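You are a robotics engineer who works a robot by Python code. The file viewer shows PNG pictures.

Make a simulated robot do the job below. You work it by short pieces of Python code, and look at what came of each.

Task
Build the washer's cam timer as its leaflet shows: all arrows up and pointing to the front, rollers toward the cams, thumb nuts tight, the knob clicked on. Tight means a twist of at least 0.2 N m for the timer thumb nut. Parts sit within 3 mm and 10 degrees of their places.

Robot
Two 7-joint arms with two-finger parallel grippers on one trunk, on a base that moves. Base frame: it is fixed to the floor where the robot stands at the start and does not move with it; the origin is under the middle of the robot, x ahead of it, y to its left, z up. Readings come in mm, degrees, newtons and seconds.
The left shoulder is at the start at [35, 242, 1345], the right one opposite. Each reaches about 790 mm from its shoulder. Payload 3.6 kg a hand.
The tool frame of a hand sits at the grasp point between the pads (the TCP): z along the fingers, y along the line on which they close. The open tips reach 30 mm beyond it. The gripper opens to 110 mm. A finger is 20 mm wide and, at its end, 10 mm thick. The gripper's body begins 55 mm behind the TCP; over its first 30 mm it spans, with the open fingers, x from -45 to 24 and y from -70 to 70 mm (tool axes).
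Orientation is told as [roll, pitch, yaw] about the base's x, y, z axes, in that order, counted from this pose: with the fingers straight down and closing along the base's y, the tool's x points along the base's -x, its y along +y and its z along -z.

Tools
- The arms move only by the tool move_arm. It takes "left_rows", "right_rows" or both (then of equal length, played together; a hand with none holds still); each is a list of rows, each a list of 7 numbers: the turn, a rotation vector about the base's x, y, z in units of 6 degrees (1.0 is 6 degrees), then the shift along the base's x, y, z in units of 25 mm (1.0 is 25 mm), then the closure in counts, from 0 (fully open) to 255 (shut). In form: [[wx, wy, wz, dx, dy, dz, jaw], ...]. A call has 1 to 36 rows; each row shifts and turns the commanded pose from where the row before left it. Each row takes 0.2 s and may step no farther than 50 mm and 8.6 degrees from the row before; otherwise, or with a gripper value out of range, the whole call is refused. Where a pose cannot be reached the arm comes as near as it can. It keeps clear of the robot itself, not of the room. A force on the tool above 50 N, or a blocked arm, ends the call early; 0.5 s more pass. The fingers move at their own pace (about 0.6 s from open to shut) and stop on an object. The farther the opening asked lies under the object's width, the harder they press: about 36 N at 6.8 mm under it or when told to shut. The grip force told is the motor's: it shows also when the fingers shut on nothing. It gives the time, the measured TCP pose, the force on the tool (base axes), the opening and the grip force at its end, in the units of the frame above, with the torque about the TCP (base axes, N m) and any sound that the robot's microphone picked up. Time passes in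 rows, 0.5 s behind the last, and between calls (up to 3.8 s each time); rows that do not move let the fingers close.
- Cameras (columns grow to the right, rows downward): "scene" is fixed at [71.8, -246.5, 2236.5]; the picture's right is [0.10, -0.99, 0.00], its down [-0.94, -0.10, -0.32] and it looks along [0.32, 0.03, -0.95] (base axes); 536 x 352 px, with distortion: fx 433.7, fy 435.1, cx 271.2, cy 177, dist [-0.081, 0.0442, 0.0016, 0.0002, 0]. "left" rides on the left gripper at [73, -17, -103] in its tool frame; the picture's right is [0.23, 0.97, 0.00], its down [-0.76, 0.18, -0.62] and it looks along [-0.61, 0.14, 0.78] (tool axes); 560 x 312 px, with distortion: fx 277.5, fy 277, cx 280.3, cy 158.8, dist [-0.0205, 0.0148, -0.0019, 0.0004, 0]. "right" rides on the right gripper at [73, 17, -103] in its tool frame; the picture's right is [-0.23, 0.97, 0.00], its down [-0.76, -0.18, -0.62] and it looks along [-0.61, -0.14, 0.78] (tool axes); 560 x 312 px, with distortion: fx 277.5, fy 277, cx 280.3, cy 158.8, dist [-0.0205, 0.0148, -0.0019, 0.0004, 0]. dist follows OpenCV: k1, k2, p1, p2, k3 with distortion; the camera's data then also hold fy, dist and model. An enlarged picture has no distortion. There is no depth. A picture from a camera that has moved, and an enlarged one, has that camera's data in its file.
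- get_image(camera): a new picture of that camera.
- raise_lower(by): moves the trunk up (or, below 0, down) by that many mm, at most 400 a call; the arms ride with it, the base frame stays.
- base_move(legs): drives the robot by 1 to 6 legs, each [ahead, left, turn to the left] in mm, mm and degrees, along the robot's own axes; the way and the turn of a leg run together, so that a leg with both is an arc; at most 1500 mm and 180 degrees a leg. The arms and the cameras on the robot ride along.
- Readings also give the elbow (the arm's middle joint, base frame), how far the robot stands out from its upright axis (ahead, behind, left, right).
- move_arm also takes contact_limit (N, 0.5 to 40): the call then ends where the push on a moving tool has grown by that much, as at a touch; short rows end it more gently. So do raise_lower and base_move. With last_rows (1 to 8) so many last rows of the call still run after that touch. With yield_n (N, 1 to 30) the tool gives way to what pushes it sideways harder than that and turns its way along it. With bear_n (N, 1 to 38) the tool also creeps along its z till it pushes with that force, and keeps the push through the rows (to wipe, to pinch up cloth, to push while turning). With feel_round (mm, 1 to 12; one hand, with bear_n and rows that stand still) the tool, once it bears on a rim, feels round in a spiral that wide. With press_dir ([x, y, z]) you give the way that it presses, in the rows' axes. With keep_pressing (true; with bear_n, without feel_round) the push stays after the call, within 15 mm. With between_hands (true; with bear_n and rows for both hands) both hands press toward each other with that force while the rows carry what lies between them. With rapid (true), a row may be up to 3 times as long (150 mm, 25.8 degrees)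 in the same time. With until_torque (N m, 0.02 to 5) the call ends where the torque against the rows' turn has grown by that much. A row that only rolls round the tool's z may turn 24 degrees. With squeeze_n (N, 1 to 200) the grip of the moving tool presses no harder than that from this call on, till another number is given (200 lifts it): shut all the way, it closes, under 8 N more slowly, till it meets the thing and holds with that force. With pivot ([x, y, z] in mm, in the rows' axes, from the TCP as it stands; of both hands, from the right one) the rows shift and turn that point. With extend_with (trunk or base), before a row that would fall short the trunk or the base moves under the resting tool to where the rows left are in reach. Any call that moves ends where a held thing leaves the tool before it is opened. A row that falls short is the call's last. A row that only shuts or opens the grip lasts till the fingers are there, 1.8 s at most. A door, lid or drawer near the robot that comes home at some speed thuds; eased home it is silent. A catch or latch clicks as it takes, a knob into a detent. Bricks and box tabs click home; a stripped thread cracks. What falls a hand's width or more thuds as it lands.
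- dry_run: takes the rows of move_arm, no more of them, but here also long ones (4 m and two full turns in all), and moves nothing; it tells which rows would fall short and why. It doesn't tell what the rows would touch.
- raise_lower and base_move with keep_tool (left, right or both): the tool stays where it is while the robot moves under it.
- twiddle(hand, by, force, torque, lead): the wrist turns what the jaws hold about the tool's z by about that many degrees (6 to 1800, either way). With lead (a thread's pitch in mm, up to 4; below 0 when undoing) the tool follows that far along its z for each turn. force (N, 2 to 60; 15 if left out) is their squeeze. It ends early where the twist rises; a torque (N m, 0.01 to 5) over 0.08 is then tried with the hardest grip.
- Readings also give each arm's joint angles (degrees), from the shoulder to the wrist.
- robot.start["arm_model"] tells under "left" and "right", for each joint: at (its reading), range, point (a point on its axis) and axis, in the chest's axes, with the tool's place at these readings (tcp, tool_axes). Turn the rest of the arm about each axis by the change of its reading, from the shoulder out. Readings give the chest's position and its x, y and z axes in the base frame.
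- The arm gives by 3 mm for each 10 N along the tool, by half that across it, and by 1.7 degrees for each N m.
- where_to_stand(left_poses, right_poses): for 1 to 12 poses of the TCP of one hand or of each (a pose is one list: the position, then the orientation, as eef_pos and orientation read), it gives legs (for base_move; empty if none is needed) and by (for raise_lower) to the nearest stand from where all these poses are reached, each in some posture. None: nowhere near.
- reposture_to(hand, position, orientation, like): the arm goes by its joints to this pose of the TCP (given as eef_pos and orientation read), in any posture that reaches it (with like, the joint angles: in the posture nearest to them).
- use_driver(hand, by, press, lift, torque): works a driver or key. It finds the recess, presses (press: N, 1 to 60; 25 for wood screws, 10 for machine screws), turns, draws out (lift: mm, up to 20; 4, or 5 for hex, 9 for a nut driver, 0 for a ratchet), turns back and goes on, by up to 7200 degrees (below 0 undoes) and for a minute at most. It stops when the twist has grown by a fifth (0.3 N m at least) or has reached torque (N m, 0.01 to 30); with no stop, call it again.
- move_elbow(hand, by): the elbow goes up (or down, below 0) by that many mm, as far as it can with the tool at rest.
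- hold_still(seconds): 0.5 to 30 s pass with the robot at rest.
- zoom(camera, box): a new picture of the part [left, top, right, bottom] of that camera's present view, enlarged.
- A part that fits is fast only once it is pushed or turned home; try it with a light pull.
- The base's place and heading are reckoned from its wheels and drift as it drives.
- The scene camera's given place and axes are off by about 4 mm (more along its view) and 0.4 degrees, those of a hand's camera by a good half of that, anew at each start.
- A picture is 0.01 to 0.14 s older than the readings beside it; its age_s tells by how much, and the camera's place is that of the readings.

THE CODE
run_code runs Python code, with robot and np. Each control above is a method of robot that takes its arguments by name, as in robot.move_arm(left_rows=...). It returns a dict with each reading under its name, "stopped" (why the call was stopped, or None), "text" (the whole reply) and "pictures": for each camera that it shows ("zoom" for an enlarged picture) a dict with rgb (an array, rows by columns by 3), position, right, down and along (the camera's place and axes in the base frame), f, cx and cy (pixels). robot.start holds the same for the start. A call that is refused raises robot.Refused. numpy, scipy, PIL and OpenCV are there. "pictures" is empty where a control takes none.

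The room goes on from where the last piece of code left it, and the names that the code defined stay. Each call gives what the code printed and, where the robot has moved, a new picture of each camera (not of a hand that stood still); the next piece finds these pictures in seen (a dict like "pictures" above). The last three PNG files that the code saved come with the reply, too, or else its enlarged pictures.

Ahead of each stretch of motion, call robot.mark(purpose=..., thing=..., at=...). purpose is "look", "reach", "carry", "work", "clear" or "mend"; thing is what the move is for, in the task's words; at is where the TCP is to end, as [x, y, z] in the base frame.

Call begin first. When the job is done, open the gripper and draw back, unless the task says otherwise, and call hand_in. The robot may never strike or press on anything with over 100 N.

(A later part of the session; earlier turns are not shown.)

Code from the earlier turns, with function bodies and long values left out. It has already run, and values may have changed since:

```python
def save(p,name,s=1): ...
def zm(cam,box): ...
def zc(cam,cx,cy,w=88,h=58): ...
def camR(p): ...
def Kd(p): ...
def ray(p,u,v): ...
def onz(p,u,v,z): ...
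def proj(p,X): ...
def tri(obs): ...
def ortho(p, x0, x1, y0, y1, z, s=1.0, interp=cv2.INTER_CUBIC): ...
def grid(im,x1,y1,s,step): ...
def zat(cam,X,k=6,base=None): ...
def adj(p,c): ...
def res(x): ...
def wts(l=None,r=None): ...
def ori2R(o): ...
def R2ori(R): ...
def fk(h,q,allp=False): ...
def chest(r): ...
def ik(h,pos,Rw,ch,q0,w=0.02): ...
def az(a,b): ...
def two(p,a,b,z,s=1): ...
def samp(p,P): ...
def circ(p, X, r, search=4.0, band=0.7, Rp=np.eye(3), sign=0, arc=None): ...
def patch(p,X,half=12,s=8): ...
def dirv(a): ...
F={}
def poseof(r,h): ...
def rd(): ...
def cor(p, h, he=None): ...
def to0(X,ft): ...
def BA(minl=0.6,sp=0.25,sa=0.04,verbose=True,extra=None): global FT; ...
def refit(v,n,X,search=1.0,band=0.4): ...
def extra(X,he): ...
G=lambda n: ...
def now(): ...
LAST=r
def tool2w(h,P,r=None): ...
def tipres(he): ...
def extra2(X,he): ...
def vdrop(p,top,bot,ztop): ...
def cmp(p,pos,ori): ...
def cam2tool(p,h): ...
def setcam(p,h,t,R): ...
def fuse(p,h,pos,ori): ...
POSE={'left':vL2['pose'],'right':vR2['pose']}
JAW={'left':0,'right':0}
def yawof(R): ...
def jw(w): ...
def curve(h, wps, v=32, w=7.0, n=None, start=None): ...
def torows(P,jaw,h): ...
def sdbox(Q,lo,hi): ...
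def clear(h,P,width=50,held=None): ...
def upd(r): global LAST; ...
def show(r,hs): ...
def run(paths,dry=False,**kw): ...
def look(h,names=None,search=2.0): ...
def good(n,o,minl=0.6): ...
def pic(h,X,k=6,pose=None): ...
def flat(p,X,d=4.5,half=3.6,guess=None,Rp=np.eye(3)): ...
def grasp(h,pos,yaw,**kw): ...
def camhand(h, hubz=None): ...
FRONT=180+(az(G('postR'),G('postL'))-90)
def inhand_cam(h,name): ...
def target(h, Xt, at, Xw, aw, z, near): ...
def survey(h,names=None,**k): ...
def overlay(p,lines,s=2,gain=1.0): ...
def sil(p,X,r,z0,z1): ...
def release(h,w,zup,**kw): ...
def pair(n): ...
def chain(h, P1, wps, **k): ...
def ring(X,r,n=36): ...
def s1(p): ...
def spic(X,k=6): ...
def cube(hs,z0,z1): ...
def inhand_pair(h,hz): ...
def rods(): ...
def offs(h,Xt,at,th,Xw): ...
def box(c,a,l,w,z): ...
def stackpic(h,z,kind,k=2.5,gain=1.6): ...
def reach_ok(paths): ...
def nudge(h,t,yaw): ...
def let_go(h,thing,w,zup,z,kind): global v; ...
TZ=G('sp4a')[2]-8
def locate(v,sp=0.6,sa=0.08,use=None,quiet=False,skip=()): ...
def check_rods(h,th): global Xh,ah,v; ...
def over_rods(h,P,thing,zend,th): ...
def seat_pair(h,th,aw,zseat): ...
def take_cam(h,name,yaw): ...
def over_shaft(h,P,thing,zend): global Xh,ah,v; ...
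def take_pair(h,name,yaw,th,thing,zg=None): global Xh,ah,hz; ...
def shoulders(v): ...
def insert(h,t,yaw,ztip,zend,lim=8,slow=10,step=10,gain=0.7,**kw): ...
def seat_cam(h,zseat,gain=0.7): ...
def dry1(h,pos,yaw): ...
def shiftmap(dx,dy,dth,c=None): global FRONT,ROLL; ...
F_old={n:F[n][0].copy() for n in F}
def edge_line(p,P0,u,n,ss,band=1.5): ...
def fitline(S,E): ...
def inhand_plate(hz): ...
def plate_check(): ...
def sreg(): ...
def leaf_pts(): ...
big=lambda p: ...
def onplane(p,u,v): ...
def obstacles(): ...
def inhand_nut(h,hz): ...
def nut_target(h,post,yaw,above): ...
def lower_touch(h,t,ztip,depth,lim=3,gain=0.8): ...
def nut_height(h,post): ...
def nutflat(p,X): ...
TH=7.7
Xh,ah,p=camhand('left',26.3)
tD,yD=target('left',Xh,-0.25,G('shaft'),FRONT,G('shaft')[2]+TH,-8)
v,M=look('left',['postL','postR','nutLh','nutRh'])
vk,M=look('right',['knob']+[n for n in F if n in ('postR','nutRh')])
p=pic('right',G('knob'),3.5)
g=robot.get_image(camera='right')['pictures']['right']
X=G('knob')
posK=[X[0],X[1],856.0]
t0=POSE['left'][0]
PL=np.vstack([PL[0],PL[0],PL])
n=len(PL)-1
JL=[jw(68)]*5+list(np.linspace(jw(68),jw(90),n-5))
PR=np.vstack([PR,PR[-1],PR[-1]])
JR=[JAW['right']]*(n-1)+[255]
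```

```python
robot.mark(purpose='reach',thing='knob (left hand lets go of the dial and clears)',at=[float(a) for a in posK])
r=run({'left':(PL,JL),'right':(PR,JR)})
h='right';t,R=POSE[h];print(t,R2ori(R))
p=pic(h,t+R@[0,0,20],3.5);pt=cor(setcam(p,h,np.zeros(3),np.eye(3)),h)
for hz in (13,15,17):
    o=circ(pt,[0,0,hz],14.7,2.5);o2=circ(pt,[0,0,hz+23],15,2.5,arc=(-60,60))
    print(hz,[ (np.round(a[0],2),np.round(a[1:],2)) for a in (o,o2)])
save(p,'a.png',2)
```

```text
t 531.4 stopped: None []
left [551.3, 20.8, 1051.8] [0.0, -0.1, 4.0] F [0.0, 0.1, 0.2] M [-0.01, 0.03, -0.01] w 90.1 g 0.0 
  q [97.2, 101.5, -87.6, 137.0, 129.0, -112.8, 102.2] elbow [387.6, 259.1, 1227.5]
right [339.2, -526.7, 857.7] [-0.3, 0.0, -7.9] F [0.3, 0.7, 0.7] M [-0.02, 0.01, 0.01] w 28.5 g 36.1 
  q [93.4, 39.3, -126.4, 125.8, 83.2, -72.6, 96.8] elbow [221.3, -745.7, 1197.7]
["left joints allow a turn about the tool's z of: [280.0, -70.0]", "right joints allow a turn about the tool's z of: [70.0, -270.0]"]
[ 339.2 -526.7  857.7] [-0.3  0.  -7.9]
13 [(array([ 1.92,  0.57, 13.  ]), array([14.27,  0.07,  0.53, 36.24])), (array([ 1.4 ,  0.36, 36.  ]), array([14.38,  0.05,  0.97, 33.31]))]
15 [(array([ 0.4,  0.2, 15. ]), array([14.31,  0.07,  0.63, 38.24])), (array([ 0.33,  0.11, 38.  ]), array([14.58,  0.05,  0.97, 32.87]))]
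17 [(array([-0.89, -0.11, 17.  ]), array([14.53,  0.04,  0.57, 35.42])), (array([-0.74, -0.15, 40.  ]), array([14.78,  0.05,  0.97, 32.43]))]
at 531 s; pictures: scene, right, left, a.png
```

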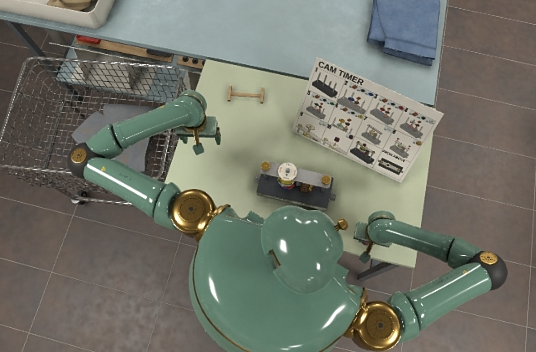

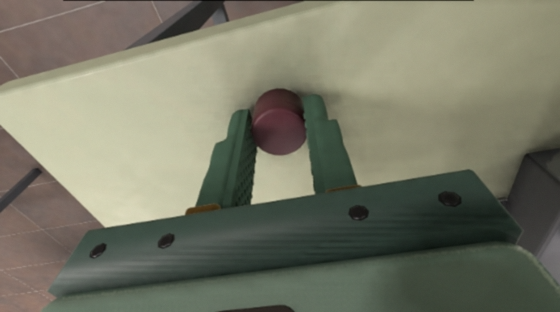

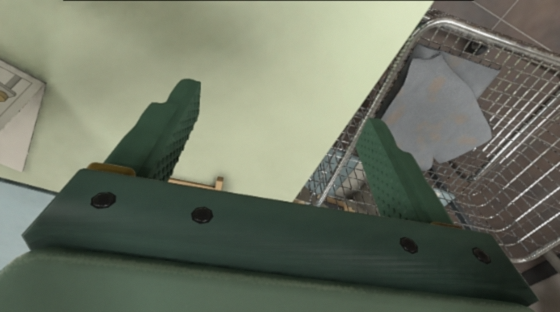

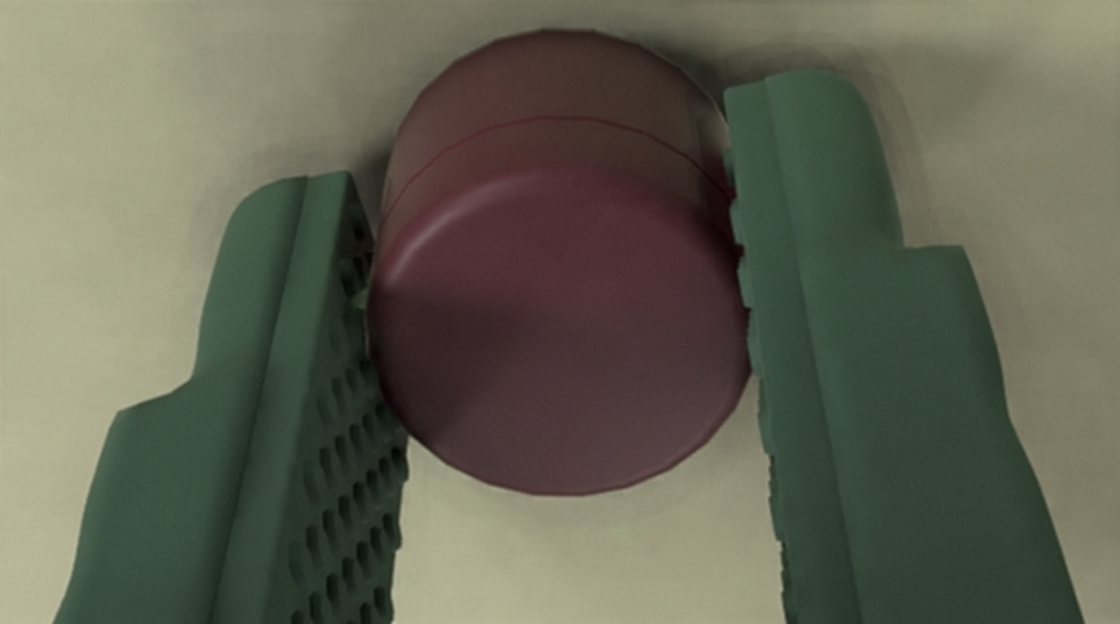

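```python
g=robot.get_image(camera='right')['pictures']['right']
tf,Rf=fuse(g,'right',LAST['right_eef_pos'],LAST['right_orientation']);print(tf,R2ori(Rf),'underside hz',tf[2]-TZ)
hu=tf[2]-TZ
o2=circ(pt,[0,0,hu],14.7,2.5,arc=(-65,65));print(o2)
for hz in (22,23,24,25): print(hz,circ(pt,[o2[0][0],o2[0][1],hz],14.7,1.0,arc=(-55,55)))
for hz in (15.5,16.5,17.5,18.5): print(hz,circ(pt,[o2[0][0],o2[0][1],hz],14.7,1.0,arc=(110,250)))
q=spic(F_old['shaft']['X'] if isinstance(F_old['shaft'],dict) and 'X' in F_old['shaft'] else F_old['shaft'][0] if not isinstance(F_old['shaft'],dict) else list(F_old['shaft'].values())[0],6);save(q,'a.png',2)
print(F_old['shaft'])
```

```text
[ 339.72 -526.35  857.48] [-0.3   0.01 -7.91] underside hz 39.918169302765364
(array([-0.72, -0.14, 39.92]), np.float64(14.792476750298412), 0.05017768480520729, np.float64(0.9833333333333333), 32.095054626464844)
22 (array([ 0.97,  0.11, 22.  ]), np.float64(14.451011719585338), 0.05724719733849107, np.float64(0.9), 9.07315444946289)
23 (array([ 0.37, -0.05, 23.  ]), np.float64(14.571407900442704), 0.05747729115930304, np.float64(0.8833333333333333), 9.479890823364258)
24 (array([-0.32, -0.21, 24.  ]), np.float64(14.772014956085027), 0.05354576795404686, np.float64(0.8833333333333333), 8.677804946899414)
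25 (array([-0.83, -0.32, 25.  ]), np.float64(14.795190516103284), 0.06465199454363618, np.float64(0.9333333333333333), 8.867295265197754)
15.5 (array([ 0.08,  0.14, 15.5 ]), np.float64(14.36637461075673), 0.040301920903150316, np.float64(1.0), 47.29395294189453)
16.5 (array([-0.55, -0.01, 16.5 ]), np.float64(14.485142571095688), 0.04060156754040691, np.float64(1.0), 46.9976806640625)
17.5 (array([-1.19, -0.17, 17.5 ]), np.float64(14.604057679832712), 0.04088486741759169, np.float64(1.0), 46.708702087402344)
18.5 (array([-1.82, -0.32, 18.5 ]), np.float64(14.723359999810869), 0.041180915281146833, np.float64(1.0), 46.41557312011719)
[ 498.58 -248.94  990.29]
at 531 s; pictures: a.png
```

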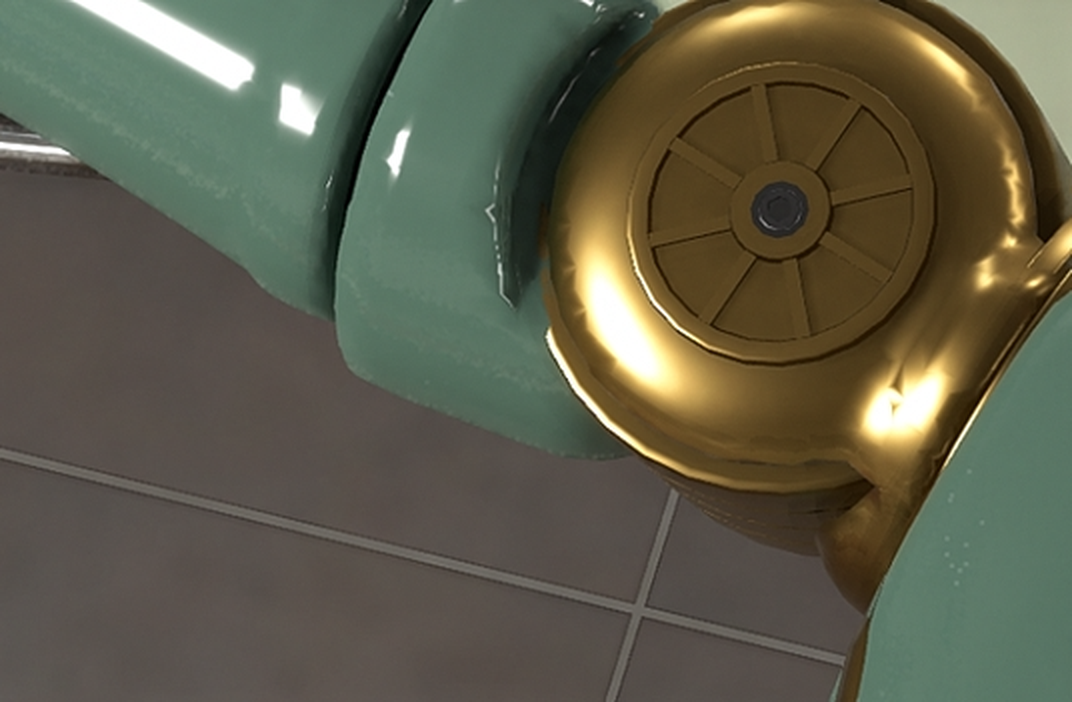

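```python
POSE['right']=(tf,Rf)
XK=np.array([-0.5,-0.1,39.5])
tK,yK=target('right',XK,0.5,G('shaft'),FRONT,G('shaft')[2]+5.5,-8);print(tK,yK)
t0=POSE['right'][0]
P=curve('right',[([t0[0]+2,t0[1]+2,900],-8),([385,-480,1020],-8),([470,-330,1062],-7.5),([tK[0]-2,tK[1]-8,1056],yK),(tK,yK)])
print(len(P),clear('right',P,30,held=(15,39.5)));print(np.round(P))
print(run({'right':(P,255)},dry=True))
q=spic(F_old['shaft'],6);save(q,'a.png',2)
```

```text
[ 497.85 -246.88 1035.29] -7.0080159109604665
17 {'finger': 18, 'body': 84, 'wrist': 119, 'cam': 150, 'held': 3}
[[ 340. -526.  857.   -0.    0.   -8.]
 [ 340. -526.  868.   -0.    0.   -8.]
 [ 343. -523.  888.   -0.    0.   -8.]
 [ 350. -516.  918.   -0.    0.   -8.]
 [ 359. -507.  947.   -0.    0.   -8.]
 [ 369. -496.  974.    0.    0.   -8.]
 [ 382. -479.  998.    0.    0.   -8.]
 [ 396. -459. 1017.    0.    0.   -8.]
 [ 410. -435. 1030.    0.    0.   -8.]
 [ 425. -409. 1040.    0.    0.   -8.]
 [ 440. -382. 1047.    0.    0.   -8.]
 [ 455. -355. 1053.    0.    0.   -8.]
 [ 468. -327. 1058.    0.    0.   -7.]
 [ 481. -298. 1059.    0.    0.   -7.]
 [ 491. -269. 1055.    0.    0.   -7.]
 [ 496. -252. 1044.    0.    0.   -7.]
 [ 498. -247. 1035.    0.    0.   -7.]]
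every row is in reach
at 531 s; pictures: scene, a.png
```

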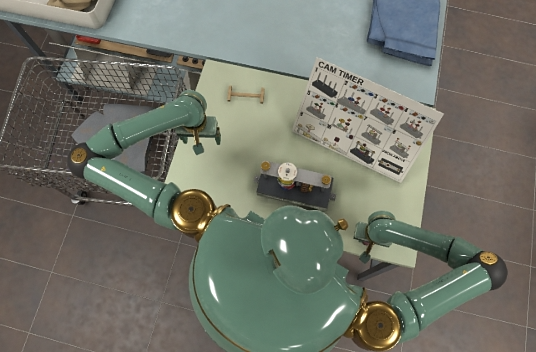

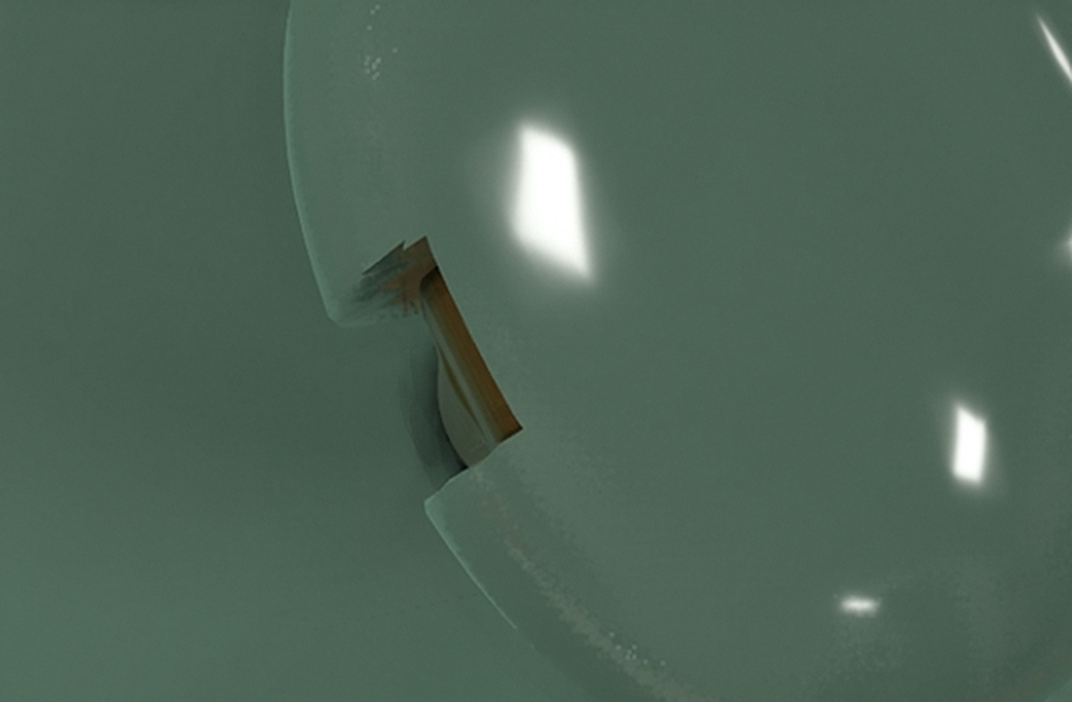

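```python
z=robot.zoom(camera='scene',box=[248,150,338,209])['pictures']['zoom'];save(z,'a.png',2)
robot.mark(purpose='carry',thing='knob',at=[float(a) for a in tK])
r=run({'right':(P,255)})
v,M=look('right',['postL','postR','nutLh','nutRh'])
locate(v)
offs('right',XK,0,0,G('shaft'))
h='right';t,R=POSE[h]
p=pic(h,t+R@[0,0,40],2.5);save(p,'b.png',2)
p=pic(h,t+R@[0,0,20],3.5);pt=cor(setcam(p,h,np.zeros(3),np.eye(3)),h)
print(circ(pt,[0,0,39.92],14.7,2.5,arc=(-65,65)),circ(pt,[0,0,16.5],14.5,2.0,arc=(110,250)))
```

```text
t 535.1 stopped: None []
right [499.2, -247.5, 1035.7] [0.2, 0.1, -7.1] F [-0.1, 0.1, -0.4] M [0.0, -0.02, 0.01] w 28.4 g 35.6 
  q [114.2, -15.5, -106.6, 85.1, 134.4, -84.1, 100.4] elbow [376.5, -498.5, 1309.9]
["right joints allow a turn about the tool's z of: [90.0, -310.0]"]
located [ 497.8  -246.91 1035.  ] [ 0.27  0.15 -7.11] shift [-0.65  0.4  -0.19  0.03  0.01 -0.04] sd [0.11 0.13 0.12] ['postL', 'postR', 'nutLh', 'nutRh'] max res 0.04
underside - tip [-0.13  0.17  5.21] heading 172.89 tilt [0.27 0.15]
(array([-1.04, -0.07, 39.92]), np.float64(14.981638523107595), 0.051051214183306, np.float64(0.95), 44.33195495605469) (array([-0.58, -0.02, 16.5 ]), np.float64(14.467186609849204), 0.0419839016336201, np.float64(0.9833333333333333), 52.004051208496094)
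at 535 s; pictures: scene, right, a.png, b.png
```

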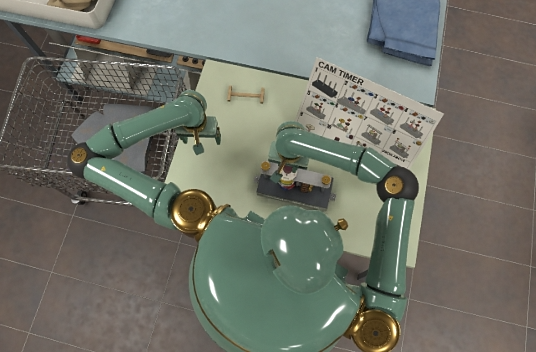

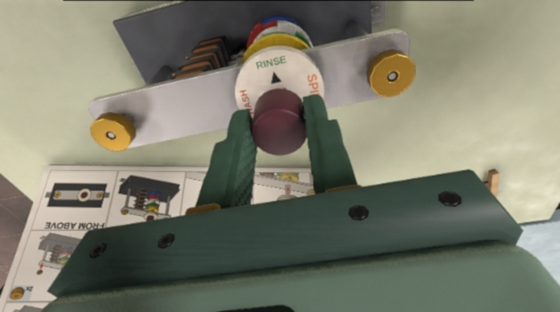

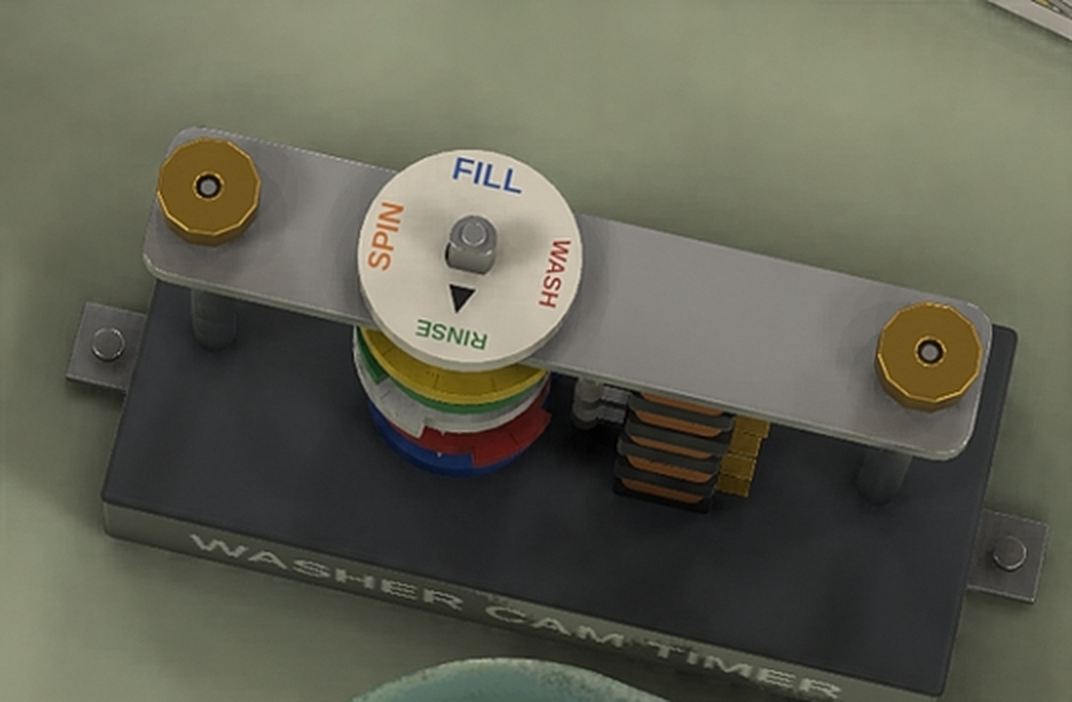

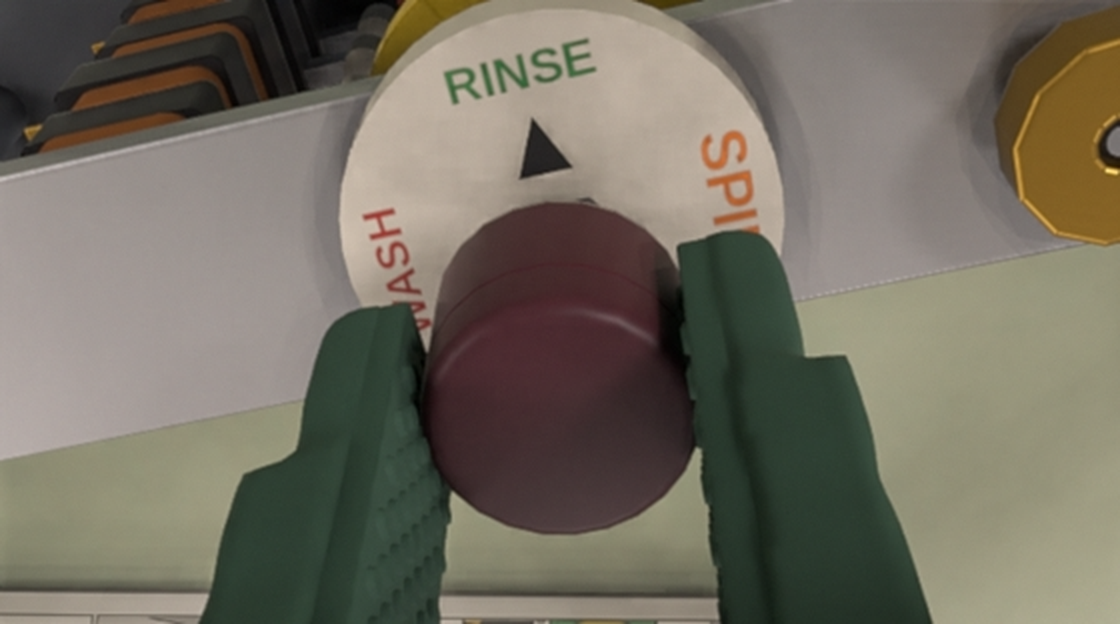

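```python
tK,yK=target('right',XK,0.5,G('shaft'),FRONT,G('shaft')[2],-8);print(tK,yK)
robot.mark(purpose='work',thing='knob',at=[float(tK[0]),float(tK[1]),1012.5])
r=insert('right',tK,yK,tK[2],1012.0,lim=7,slow=30,step=3,gain=0.6)
v,M=look('right',['postL','postR','nutLh','nutRh'])
locate(v)
offs('right',XK,0,0,G('shaft'))
h='right';t,R=POSE[h]
p=pic(h,t+R@[0,0,30],3);save(p,'b.png',2);pt=cor(setcam(p,h,np.zeros(3),np.eye(3)),h)
print(circ(pt,[0,0,39.92],14.7,2.5,arc=(-65,65)),circ(pt,[0,0,16.5],14.5,2.0,arc=(110,250)))
```

```text
[ 497.85 -246.88 1029.79] -7.0080159109604665
t 537.1 stopped: None [('heard', 'snap')]
right [499.0, -246.8, 1014.4] [-0.3, -0.1, -7.1] F [-0.4, -1.1, 6.3] M [-0.01, 0.03, -0.02] w 28.4 g 35.9 
  q [112.1, -16.4, -108.5, 84.7, 131.8, -82.5, 100.5] elbow [376.8, -490.4, 1296.6]
["right joints allow a turn about the tool's z of: [80.0, -310.0]", 'heard: snap']
located [ 497.67 -246.77 1014.18] [-0.3  -0.06 -7.13] shift [-0.94 -0.1  -0.29 -0.    0.01 -0.02] sd [0.09 0.11 0.11] ['postL', 'postR', 'nutLh', 'nutRh'] max res 0.06
underside - tip [ -0.16  -0.11 -15.61] heading 172.87 tilt [-0.3  -0.06]
(array([-0.8 , -0.08, 39.92]), np.float64(14.819639413093796), 0.04872418215824624, np.float64(0.8166666666666667), 26.616769790649414) (array([-0.58, -0.02, 16.5 ]), np.float64(14.463839679171278), 0.044448708377881826, np.float64(1.0), 47.054779052734375)
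at 537 s; pictures: scene, right, b.png
```

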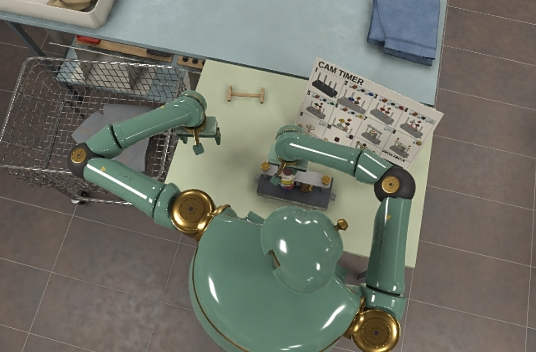

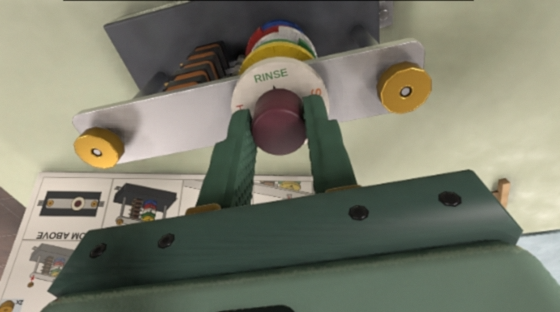

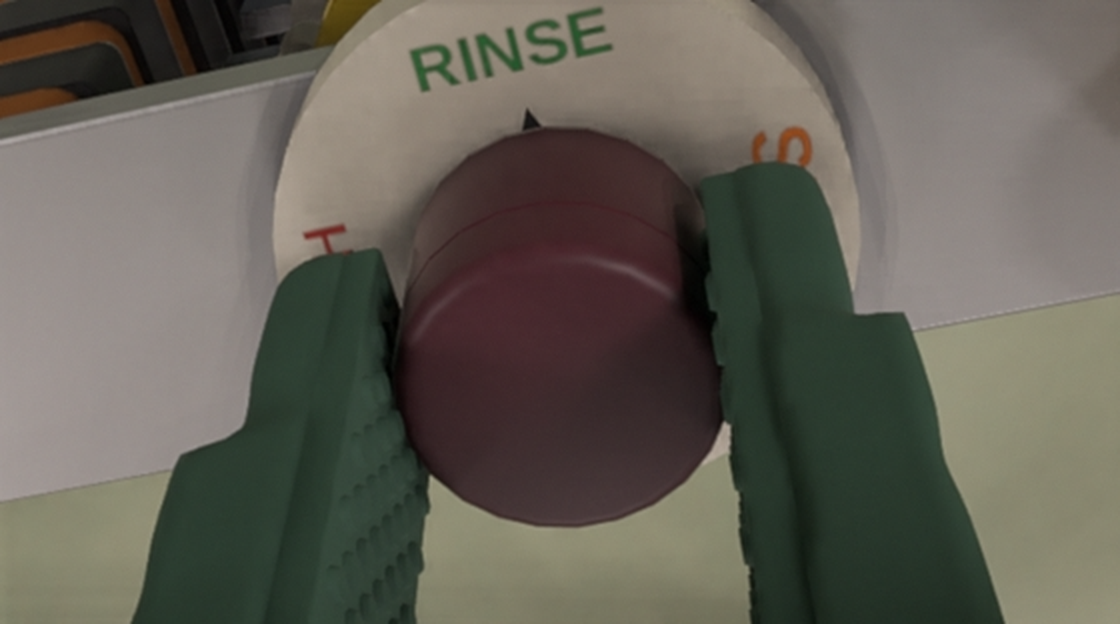

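```python
robot.mark(purpose='work',thing='knob (light pull to check the click)',at=[497.7,-246.8,1015.0])
r=robot.move_arm(right_rows=[[0,0,0,0,0,1.6/25,255]]*2+[[0,0,0,0,0,0,255]]*3)
upd(r);show(r,['right'])
v,M=look('right',['postL','postR','nutLh','nutRh'])
locate(v)
offs('right',XK,0,0,G('shaft'))
h='right';t,R=POSE[h]
p=pic(h,t+R@[0,0,30],3);save(p,'b.png',2);pt=cor(setcam(p,h,np.zeros(3),np.eye(3)),h)
print(circ(pt,[0,0,39.92],14.7,2.5,arc=(-65,65)),circ(pt,[0,0,16.5],14.5,2.0,arc=(110,250)))
```

```text
t 538.2 stopped: None []
right [499.0, -246.8, 1014.4] [-0.3, 0.0, -7.1] F [-1.7, -0.7, -2.3] M [-0.03, -0.01, 0.0] w 28.4 g 35.3 
  q [112.1, -16.4, -108.5, 84.7, 131.9, -82.6, 100.5] elbow [376.8, -490.4, 1296.6]
["right joints allow a turn about the tool's z of: [90.0, -310.0]"]
located [ 497.76 -246.79 1014.2 ] [-0.32  0.03 -7.13] shift [-0.87 -0.1  -0.32  0.    0.01 -0.02] sd [0.09 0.11 0.11] ['postL', 'postR', 'nutLh', 'nutRh'] max res 0.06
underside - tip [ -0.14  -0.13 -15.59] heading 172.87 tilt [-0.32  0.03]
(array([-0.8 , -0.08, 39.92]), np.float64(14.812069417104698), 0.050878626878151326, np.float64(0.85), 27.970157623291016) (array([-0.58, -0.02, 16.5 ]), np.float64(14.461156385186031), 0.04480755675780804, np.float64(1.0), 47.900787353515625)
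at 538 s; pictures: scene, b.png
```

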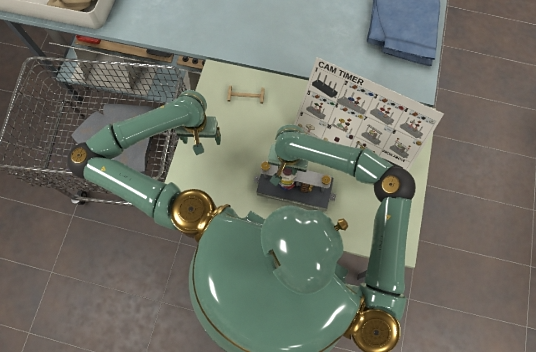

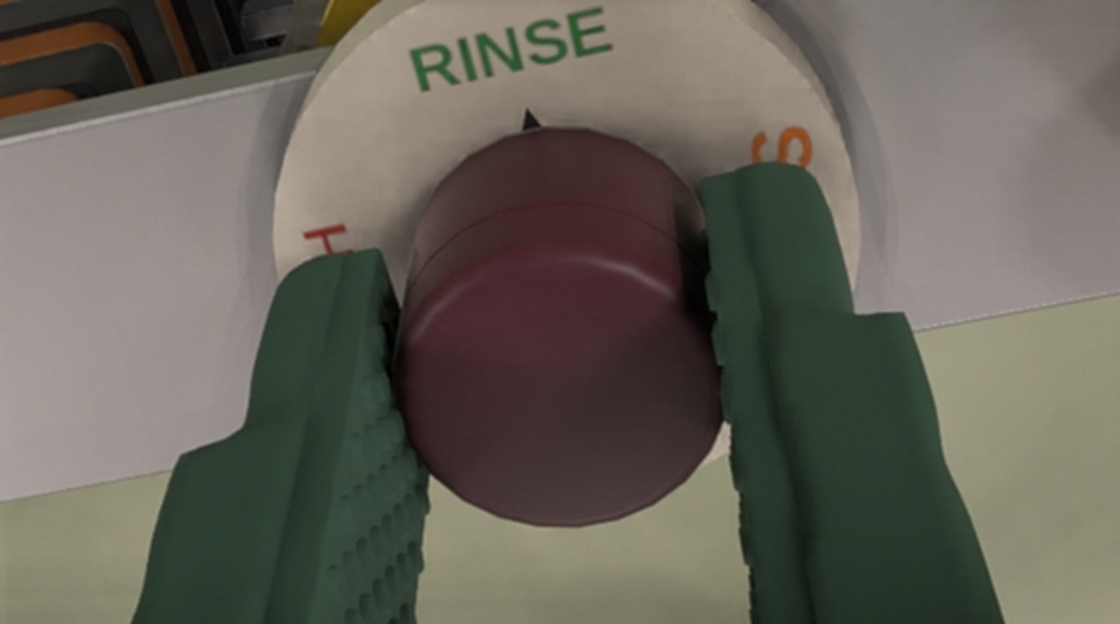

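```python
t0=POSE['right'][0]
P=curve('right',[([t0[0],t0[1],1045],-7.1),([t0[0]-4,t0[1]-6,1078],-7),([440,-340,1080],2),([385,-435,1065],12)],v=32)
P=np.vstack([P[0],P[0],P]);n=len(P)-1
J=[jw(50)]*4+list(np.linspace(jw(50),jw(90),n-4))
print(np.round(P));reach_ok({'right':(P,J)})
robot.mark(purpose='clear',thing='knob',at=[385,-435,1065])
r=run({'right':(P,J)})
z=robot.zoom(camera='scene',box=[248,150,338,209])['pictures']['zoom'];save(z,'a.png',2)
p=pic('right',G('shaft')+[0,-20,-60],2.4);save(p,'b.png',2)
z=robot.zoom(camera='scene',box=[288,50,448,190])['pictures']['zoom'];save(z,'c.png',2)
```

```text
[[ 498. -247. 1014.   -0.    0.   -7.]
 [ 498. -247. 1014.   -0.    0.   -7.]
 [ 498. -247. 1014.   -0.    0.   -7.]
 [ 498. -247. 1024.   -0.    0.   -7.]
 [ 497. -248. 1044.   -0.    0.   -7.]
 [ 492. -256. 1071.    0.    0.   -7.]
 [ 476. -281. 1078.    0.    0.   -4.]
 [ 461. -306. 1079.    0.    0.   -1.]
 [ 445. -332. 1078.    0.    0.    1.]
 [ 430. -358. 1075.    0.    0.    4.]
 [ 415. -384. 1072.    0.    0.    7.]
 [ 400. -409. 1069.    0.    0.    9.]
 [ 390. -426. 1066.    0.    0.   11.]
 [ 385. -435. 1065.    0.    0.   12.]]
every row is in reach
t 541.5 stopped: None []
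right [385.1, -434.9, 1065.8] [0.0, -0.2, 11.9] F [-0.3, -0.8, -0.1] M [0.01, 0.0, -0.03] w 89.7 g 0.0 
  q [118.8, 26.0, -104.9, 128.5, 128.8, -88.2, 86.3] elbow [271.5, -691.6, 1328.2]
["right joints allow a turn about the tool's z of: [140.0, -300.0]"]
at 542 s; pictures: scene, right, a.png, b.png, c.png
```

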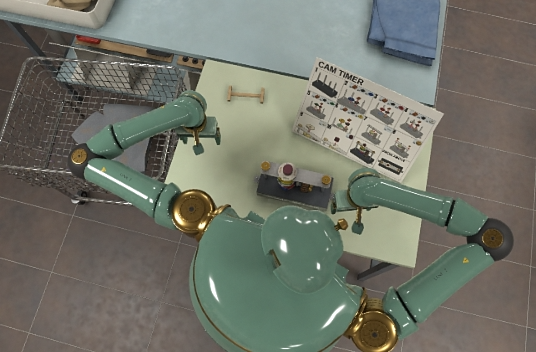

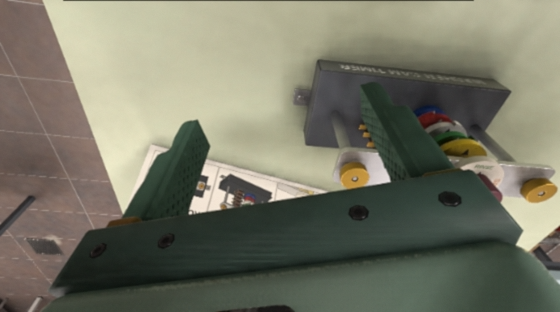

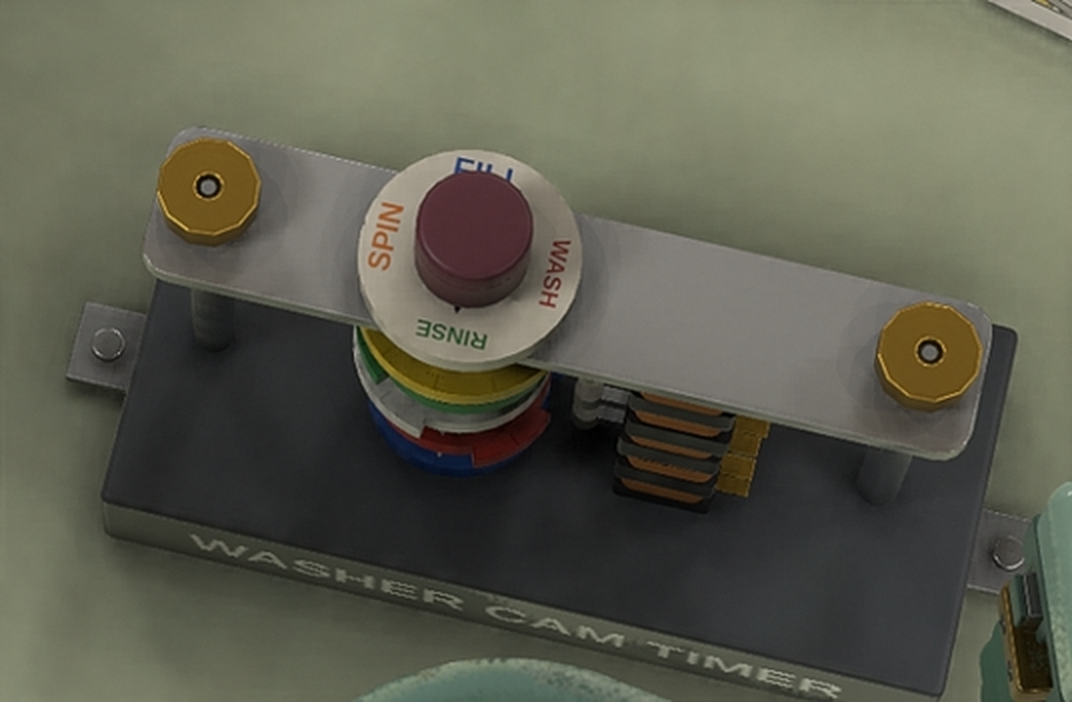

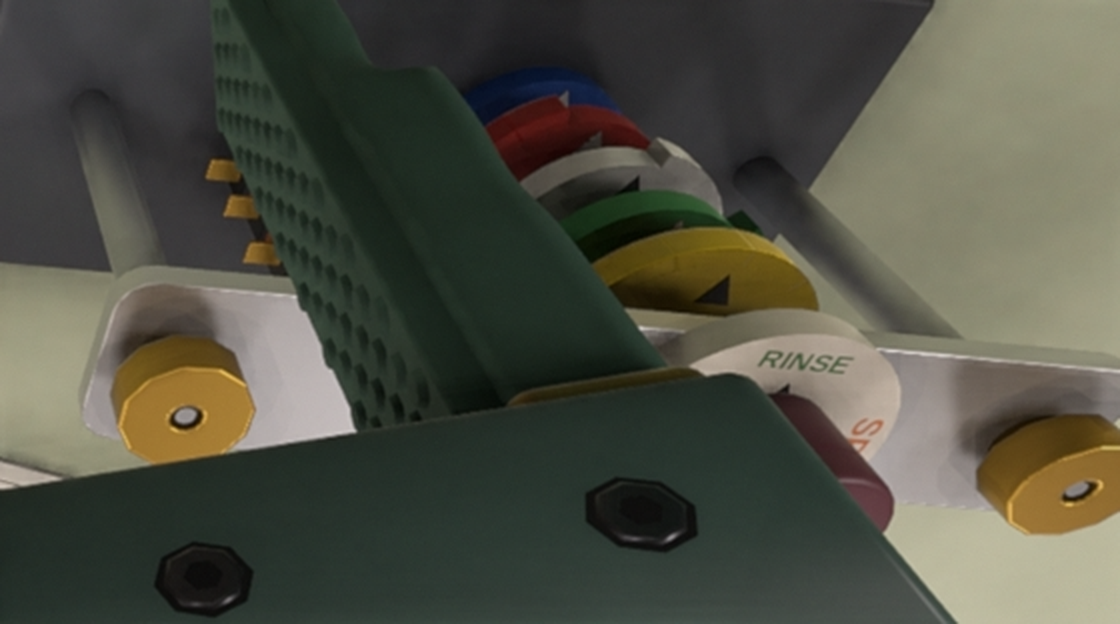

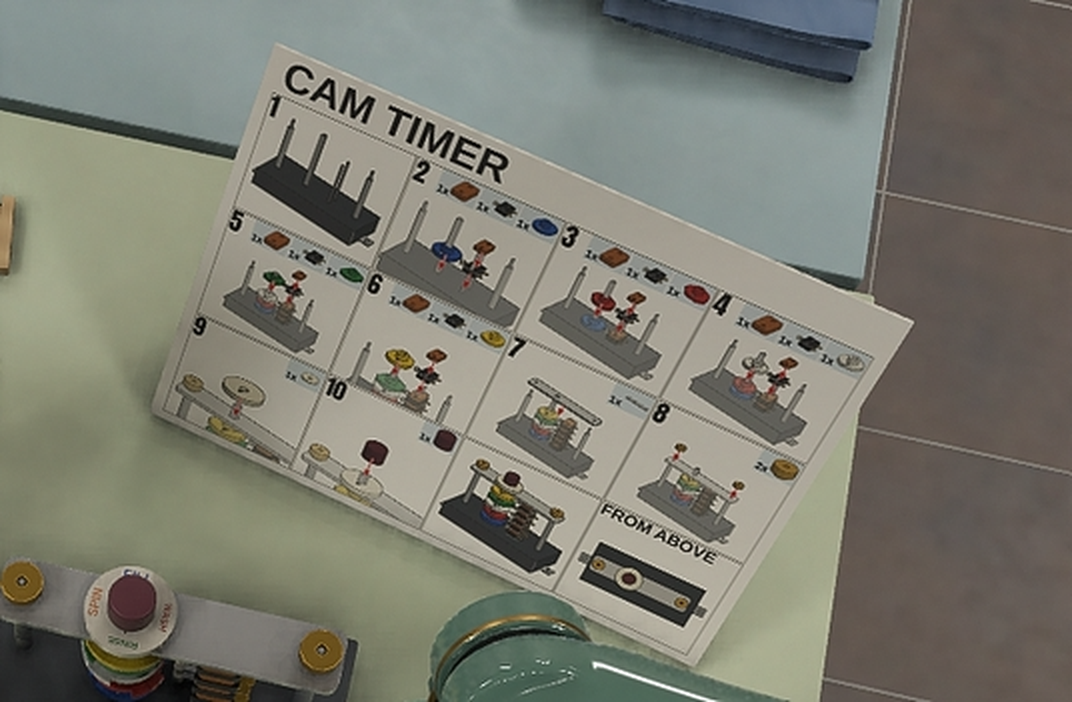

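Request:
hand_in()

```text
Handed in.
```

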